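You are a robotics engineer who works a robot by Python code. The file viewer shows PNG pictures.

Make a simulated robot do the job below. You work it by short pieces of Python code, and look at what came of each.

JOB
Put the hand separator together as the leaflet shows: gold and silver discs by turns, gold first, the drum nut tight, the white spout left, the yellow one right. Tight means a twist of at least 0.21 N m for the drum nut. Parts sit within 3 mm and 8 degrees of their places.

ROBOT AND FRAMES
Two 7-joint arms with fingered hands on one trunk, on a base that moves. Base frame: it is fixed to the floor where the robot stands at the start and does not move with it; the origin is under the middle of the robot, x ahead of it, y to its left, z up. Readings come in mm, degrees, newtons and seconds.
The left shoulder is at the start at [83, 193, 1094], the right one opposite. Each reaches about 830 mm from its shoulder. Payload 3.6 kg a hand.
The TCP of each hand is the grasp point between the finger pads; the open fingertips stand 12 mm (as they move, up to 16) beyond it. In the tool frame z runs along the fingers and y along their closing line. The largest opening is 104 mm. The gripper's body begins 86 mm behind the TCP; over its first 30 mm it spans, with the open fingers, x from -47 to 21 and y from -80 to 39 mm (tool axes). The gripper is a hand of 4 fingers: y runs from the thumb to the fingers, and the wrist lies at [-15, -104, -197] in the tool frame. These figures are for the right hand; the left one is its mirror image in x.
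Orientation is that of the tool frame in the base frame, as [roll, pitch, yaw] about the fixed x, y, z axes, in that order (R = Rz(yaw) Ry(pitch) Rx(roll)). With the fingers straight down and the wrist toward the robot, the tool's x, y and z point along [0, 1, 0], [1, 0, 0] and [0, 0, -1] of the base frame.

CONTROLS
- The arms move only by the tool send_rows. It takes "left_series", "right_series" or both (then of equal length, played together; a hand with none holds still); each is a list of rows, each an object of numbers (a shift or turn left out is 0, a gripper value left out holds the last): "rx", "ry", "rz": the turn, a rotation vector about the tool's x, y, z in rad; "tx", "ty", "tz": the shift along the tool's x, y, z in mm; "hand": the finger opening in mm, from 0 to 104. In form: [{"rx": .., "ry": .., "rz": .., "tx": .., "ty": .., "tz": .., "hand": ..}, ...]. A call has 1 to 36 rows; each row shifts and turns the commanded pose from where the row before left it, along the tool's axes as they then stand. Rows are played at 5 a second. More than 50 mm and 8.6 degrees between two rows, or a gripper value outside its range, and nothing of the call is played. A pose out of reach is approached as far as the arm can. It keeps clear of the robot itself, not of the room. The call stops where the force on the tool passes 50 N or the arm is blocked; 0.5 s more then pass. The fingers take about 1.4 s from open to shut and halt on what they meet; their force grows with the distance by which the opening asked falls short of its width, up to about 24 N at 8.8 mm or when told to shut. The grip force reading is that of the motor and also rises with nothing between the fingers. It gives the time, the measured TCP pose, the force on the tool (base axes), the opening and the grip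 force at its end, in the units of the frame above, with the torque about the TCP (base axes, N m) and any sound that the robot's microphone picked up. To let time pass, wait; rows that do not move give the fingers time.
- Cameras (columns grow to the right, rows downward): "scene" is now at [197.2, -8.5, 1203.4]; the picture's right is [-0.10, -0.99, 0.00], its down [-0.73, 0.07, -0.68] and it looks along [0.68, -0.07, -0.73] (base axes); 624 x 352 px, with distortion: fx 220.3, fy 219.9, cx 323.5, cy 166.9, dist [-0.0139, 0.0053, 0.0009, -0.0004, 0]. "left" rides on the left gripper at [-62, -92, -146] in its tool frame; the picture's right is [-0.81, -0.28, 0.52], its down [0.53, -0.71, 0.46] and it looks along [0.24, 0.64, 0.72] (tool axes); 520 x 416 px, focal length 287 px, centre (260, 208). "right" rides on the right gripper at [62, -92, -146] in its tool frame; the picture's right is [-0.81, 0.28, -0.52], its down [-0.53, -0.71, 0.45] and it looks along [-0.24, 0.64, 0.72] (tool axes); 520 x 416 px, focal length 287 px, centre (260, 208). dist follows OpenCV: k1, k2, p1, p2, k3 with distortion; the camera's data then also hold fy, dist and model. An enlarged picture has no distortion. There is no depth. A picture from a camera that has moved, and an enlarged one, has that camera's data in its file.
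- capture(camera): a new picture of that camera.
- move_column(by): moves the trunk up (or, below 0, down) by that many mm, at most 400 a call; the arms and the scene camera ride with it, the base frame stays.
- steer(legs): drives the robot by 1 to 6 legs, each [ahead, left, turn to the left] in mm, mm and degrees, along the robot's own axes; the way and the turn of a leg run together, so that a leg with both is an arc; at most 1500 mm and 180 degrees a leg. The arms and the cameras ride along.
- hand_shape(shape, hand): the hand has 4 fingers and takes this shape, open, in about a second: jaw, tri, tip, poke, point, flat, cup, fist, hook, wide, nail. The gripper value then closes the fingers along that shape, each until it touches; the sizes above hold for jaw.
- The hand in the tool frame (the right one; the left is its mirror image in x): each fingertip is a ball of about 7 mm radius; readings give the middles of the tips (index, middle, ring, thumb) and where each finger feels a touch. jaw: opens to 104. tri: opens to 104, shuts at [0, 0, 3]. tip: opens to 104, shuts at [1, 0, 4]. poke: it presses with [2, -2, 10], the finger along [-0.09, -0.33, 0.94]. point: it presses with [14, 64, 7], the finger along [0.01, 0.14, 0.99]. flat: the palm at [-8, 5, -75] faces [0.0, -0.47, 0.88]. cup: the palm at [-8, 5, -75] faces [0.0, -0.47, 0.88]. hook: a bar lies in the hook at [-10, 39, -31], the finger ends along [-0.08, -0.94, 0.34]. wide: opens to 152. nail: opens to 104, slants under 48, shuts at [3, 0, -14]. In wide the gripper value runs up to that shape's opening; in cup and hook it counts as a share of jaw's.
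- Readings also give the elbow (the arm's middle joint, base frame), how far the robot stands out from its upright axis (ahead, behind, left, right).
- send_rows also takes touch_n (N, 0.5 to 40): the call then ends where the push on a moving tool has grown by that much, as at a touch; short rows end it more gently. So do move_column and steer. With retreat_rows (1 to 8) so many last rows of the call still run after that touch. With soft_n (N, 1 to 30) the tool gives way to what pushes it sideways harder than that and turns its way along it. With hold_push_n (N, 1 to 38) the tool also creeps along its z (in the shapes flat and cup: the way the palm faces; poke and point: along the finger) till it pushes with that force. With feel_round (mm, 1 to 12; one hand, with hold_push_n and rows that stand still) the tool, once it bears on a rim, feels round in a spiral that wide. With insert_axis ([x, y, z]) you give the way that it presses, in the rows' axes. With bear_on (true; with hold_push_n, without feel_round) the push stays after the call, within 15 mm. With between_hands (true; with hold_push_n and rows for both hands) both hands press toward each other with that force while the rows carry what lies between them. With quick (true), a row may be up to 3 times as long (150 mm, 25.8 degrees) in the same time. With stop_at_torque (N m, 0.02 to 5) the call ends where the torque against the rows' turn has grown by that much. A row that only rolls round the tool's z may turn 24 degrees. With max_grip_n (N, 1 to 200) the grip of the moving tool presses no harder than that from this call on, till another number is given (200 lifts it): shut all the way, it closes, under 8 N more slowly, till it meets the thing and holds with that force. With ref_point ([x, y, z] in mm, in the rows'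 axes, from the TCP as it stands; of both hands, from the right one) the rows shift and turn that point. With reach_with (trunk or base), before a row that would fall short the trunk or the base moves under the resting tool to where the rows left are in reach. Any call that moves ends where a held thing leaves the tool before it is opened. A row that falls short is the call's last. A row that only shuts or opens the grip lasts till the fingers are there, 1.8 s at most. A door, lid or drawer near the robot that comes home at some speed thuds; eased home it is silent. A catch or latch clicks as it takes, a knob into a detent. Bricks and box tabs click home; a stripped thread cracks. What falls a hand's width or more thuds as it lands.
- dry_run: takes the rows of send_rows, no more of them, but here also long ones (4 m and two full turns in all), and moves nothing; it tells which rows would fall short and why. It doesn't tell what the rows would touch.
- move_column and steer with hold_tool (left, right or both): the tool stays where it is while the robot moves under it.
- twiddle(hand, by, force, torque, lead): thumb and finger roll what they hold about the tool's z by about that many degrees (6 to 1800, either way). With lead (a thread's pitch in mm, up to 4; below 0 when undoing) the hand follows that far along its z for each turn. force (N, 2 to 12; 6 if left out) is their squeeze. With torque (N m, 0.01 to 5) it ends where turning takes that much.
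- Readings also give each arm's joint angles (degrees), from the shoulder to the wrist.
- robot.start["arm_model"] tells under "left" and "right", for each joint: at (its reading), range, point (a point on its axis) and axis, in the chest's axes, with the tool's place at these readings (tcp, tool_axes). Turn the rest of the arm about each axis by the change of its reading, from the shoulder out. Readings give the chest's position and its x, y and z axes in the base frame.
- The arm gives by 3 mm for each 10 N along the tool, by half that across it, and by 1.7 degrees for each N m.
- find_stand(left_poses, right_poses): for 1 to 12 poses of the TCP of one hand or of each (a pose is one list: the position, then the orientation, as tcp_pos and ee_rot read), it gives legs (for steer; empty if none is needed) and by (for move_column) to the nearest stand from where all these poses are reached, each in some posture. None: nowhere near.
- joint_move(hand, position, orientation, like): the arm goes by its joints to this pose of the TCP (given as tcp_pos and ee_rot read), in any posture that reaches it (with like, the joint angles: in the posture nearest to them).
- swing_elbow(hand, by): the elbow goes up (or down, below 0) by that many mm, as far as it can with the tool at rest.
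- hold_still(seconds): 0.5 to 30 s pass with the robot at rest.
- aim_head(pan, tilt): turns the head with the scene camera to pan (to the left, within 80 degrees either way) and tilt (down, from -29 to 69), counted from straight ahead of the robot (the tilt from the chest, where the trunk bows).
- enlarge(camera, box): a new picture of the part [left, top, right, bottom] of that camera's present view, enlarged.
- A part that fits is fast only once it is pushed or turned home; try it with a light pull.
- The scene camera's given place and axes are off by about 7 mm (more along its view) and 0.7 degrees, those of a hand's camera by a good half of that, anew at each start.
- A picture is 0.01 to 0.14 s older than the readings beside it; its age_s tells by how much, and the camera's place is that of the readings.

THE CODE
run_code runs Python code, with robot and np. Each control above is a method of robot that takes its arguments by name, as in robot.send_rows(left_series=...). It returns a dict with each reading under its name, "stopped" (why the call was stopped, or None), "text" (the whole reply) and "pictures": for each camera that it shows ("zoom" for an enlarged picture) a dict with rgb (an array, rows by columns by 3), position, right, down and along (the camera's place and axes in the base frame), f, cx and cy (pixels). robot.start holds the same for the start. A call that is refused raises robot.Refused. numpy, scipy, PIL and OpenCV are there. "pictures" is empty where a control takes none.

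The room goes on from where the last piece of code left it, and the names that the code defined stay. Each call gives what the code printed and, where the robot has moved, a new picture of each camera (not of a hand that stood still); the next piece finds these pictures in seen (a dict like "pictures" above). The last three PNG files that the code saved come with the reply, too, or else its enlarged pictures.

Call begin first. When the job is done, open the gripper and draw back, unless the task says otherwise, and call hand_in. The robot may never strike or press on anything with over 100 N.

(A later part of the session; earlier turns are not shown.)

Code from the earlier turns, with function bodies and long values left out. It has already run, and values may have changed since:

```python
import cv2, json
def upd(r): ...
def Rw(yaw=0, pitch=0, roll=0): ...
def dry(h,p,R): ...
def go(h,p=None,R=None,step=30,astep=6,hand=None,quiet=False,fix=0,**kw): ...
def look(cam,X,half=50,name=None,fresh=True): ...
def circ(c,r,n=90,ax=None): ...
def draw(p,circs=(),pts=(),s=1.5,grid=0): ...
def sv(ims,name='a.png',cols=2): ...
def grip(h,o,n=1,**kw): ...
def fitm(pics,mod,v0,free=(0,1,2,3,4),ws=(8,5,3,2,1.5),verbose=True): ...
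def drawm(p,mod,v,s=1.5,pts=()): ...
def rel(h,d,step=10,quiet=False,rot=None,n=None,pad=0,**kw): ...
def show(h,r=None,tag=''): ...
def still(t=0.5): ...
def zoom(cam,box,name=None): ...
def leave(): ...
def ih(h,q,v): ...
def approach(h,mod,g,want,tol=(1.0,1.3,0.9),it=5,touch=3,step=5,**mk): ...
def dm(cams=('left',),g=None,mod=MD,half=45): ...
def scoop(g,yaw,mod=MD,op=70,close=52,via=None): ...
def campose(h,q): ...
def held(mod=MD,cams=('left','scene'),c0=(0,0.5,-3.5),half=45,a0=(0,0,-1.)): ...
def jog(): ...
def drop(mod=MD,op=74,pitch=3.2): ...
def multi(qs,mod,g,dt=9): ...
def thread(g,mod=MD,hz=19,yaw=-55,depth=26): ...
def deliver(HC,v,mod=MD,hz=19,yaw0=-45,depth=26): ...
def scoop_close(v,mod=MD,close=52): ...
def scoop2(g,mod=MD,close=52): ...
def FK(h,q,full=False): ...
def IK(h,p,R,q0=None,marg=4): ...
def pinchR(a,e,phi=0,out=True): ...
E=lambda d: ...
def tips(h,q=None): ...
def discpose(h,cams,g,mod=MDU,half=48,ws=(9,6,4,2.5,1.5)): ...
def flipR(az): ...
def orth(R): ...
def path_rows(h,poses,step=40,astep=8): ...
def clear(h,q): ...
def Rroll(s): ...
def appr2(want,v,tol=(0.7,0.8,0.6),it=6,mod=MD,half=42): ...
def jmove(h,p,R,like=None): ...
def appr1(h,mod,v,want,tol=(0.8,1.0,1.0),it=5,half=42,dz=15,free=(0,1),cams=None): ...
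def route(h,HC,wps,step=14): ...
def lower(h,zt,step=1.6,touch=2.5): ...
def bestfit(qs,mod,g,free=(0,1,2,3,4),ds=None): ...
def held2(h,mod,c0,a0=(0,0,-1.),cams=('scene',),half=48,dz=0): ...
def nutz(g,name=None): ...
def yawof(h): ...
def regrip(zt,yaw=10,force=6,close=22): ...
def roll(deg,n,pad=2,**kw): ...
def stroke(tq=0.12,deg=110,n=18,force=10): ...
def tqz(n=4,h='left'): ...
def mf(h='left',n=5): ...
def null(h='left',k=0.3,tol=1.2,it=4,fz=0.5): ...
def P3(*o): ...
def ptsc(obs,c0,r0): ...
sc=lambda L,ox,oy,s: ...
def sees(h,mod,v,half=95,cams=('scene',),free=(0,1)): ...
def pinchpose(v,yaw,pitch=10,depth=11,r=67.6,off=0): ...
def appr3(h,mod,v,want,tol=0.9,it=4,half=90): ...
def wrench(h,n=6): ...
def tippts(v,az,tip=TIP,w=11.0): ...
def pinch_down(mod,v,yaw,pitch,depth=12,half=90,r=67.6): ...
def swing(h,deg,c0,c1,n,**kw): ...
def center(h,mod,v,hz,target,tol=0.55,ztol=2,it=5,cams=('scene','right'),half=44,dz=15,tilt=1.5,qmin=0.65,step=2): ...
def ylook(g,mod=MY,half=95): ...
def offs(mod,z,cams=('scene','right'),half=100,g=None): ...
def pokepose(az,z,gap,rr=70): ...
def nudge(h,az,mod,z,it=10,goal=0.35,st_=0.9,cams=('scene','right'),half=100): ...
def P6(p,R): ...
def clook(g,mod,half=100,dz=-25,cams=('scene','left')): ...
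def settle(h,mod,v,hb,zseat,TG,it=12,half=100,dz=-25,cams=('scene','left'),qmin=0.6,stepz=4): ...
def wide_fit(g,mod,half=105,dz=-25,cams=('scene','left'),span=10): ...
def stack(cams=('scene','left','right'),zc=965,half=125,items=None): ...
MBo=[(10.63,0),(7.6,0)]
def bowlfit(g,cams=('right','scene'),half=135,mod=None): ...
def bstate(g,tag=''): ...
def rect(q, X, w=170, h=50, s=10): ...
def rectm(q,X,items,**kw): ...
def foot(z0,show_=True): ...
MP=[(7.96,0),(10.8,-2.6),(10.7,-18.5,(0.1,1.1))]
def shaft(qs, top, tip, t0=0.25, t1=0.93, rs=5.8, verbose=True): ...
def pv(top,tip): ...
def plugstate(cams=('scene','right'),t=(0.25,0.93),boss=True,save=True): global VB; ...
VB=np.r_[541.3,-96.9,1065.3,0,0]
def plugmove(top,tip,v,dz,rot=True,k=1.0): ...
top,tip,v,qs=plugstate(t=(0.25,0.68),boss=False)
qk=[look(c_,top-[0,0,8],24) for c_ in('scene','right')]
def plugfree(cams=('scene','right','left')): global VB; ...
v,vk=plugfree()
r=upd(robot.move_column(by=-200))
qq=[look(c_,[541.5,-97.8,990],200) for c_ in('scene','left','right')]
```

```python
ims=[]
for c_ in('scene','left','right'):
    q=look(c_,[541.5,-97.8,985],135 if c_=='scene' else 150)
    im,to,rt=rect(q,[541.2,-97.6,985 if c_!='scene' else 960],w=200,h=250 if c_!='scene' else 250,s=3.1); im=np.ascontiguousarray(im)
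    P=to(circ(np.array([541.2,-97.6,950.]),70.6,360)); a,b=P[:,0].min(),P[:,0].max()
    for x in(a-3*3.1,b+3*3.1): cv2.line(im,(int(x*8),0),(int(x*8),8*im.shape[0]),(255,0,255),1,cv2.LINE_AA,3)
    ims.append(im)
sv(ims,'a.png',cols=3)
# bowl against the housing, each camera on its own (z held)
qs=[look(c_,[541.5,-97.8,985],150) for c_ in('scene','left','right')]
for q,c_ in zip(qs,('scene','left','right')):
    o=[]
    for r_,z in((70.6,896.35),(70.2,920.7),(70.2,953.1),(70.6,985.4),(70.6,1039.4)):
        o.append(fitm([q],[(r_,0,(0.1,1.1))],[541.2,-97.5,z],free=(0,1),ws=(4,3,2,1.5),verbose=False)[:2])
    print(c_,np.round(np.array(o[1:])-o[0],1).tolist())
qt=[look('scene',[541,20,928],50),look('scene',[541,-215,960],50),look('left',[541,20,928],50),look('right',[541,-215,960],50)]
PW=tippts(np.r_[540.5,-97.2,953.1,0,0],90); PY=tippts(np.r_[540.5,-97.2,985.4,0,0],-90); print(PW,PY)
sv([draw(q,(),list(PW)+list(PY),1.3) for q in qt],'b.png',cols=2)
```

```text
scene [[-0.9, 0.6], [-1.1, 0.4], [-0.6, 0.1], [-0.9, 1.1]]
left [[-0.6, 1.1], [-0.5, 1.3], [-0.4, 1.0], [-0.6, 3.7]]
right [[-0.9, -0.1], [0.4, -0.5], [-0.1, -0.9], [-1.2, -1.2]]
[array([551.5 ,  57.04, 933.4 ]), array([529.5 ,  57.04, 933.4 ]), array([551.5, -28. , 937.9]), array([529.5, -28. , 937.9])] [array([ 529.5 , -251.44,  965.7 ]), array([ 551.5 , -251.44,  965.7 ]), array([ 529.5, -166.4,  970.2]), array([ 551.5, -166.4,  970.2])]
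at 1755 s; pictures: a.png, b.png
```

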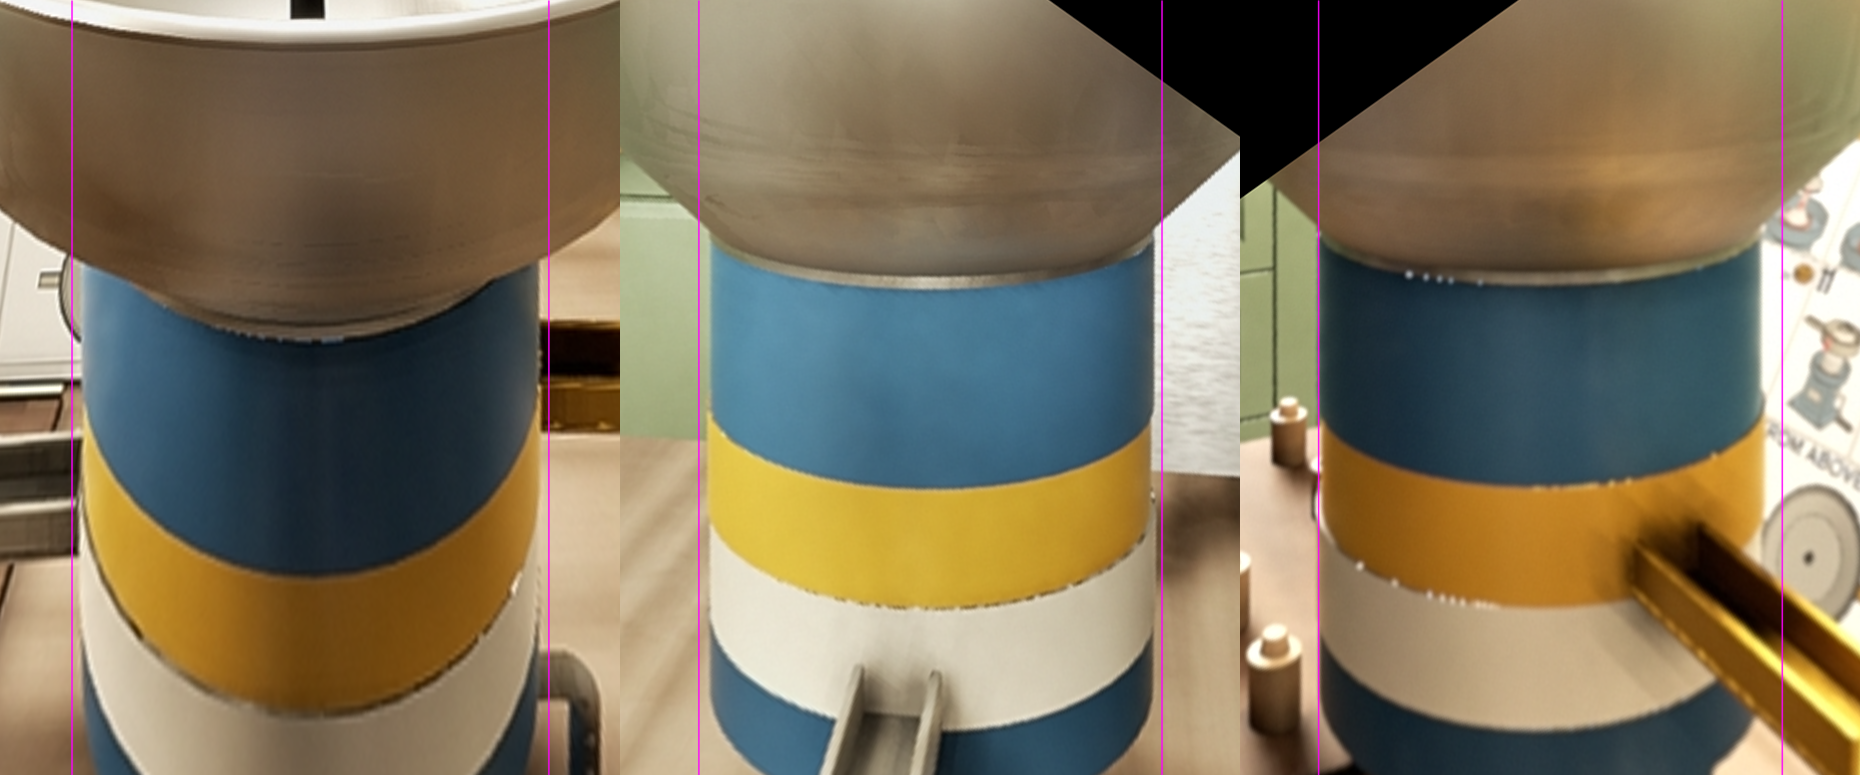

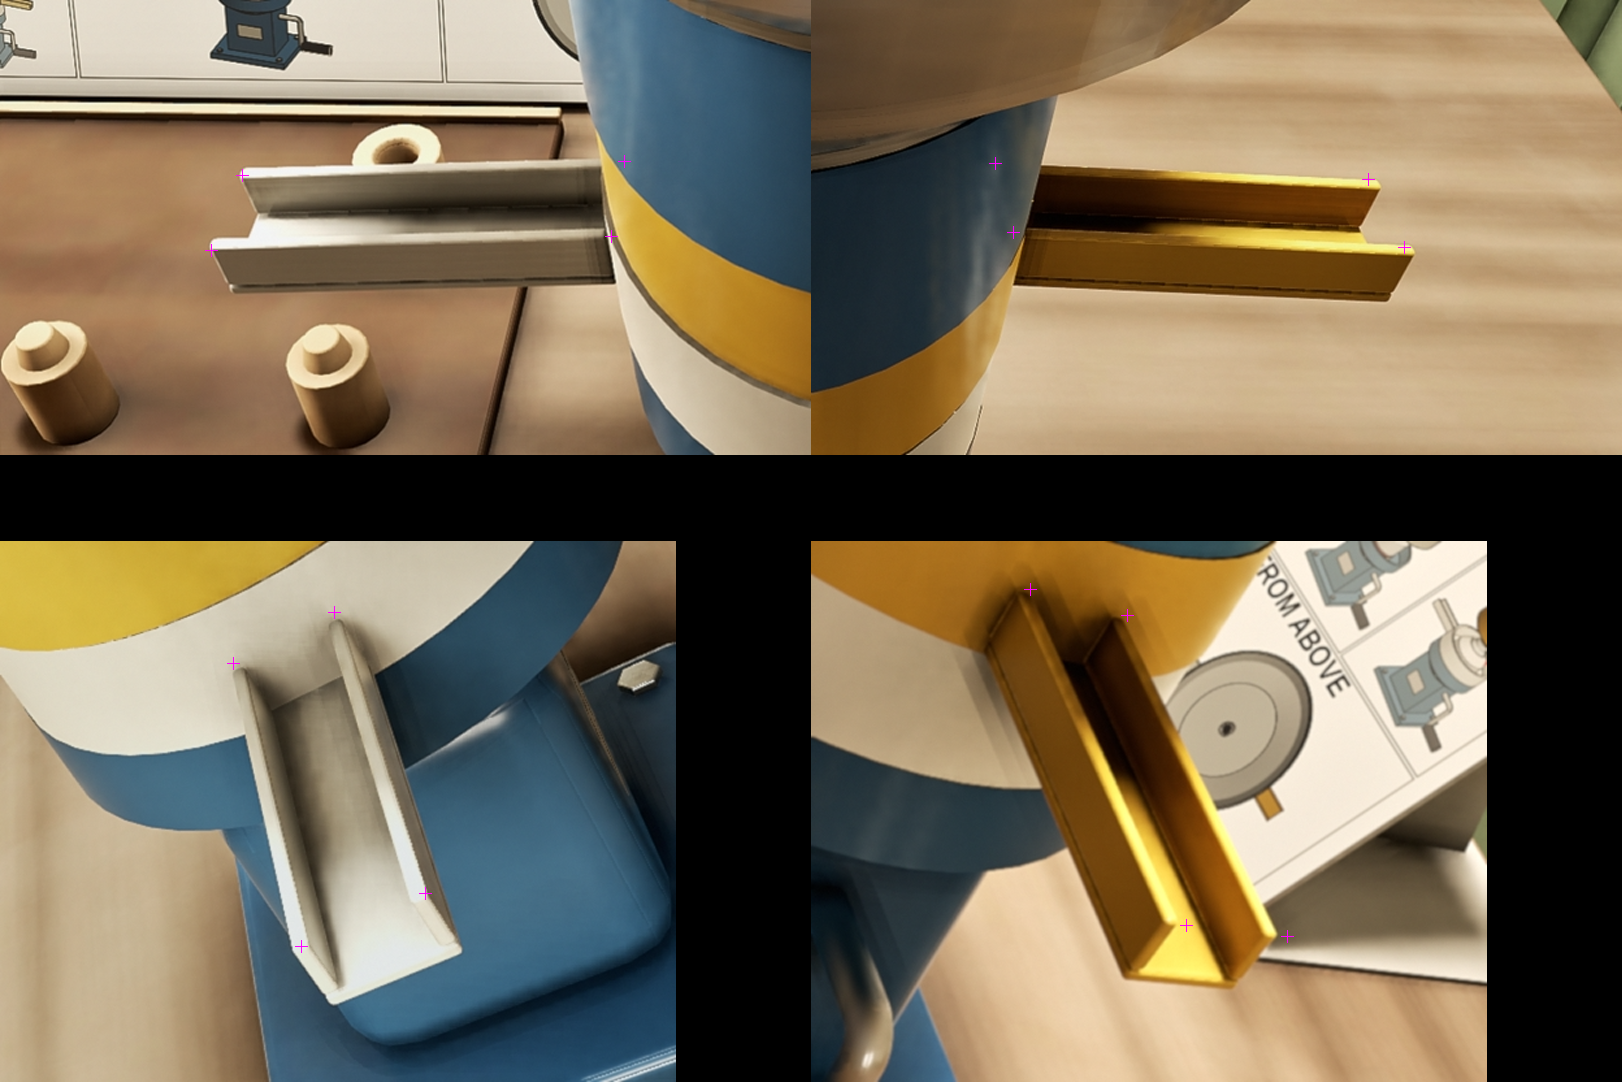

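```python
for h,tp,R_ in(('left',[520,290,1100],Rw(-45,20)),('right',[470,-450,1100],Rw(30,20))):
    d=dry(h,tp,R_); print(d.split('\n')[0])
    if d.startswith('every'): r=go(h,tp,R_,step=20,hand=104)
r=upd(robot.move_column(by=90)); print(r['stopped'])
r=still(4); show('left',r); show('right',r)
q=look('scene',[541.5,-97.8,990],230)
top,tip=shaft([q],np.r_[VB[:2],1161],np.r_[VB[:2],1042.5],0.3,0.6,rs=5.55)
sv([draw(q,(),(),2.2)],'a.png')
```

```text
every row is in reach
l p[ 519.5  291.  1099.7] ypr[-44.9  20.2   0.1] F[-0.3  0.3 -0.5] T[0.02 0.03 0.02] gap 96.8 gf 0.0  
every row is in reach
r p[ 472.2 -451.5 1098.3] ypr[29.9 19.8  0.3] F[-0.5 -0.8 -0.8] T[ 0.02 -0.03  0.02] gap 97.2 gf 0.1  
None
l p[ 520.6  290.4 1190.9] ypr[-45.   20.1   0.1] Fm[-0.  -0.1 -0.1] T[ 0.01 -0.01  0.01] gap 96.8 gf 0.1  
r p[ 470.4 -450.5 1189.3] ypr[30.  19.8  0.1] Fm[-0.1  0.1  0. ] T[ 0.01 -0.01 -0.01] gap 97.2 gf 0.1  
shaft top [ 542.6  -96.2 1161. ] tip [ 542.5  -97.3 1042.5] n [24] r 5.32 res 0.06
at 1767 s; pictures: scene, right, left, a.png
```

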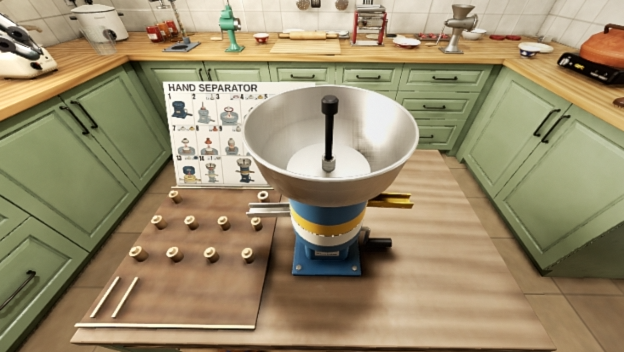

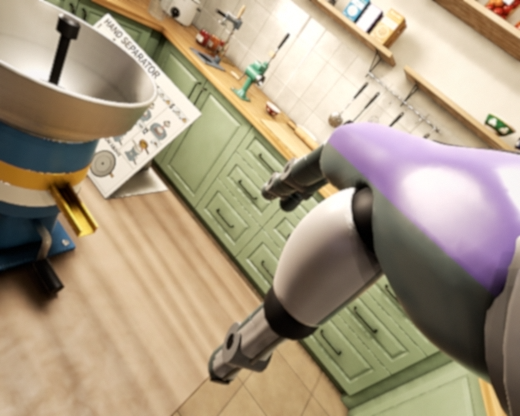

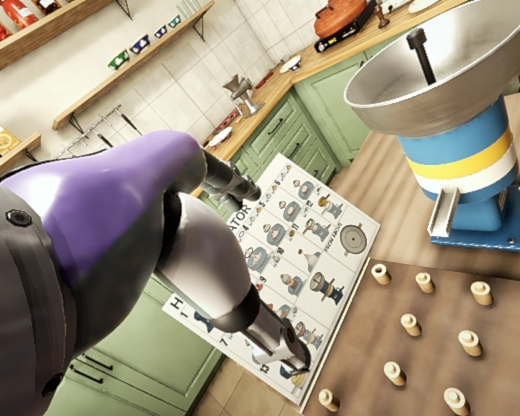

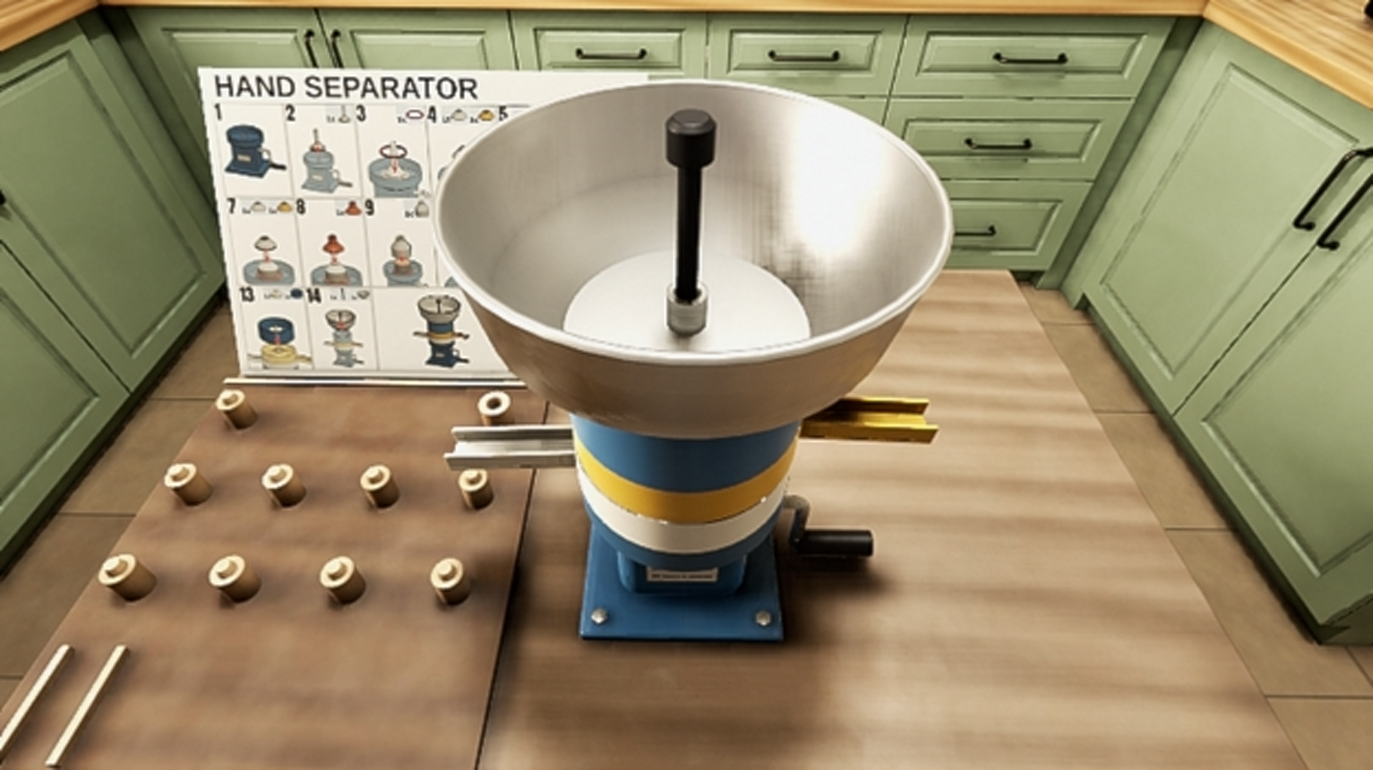

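Request:
hand_in()

```text
Handed in.
```

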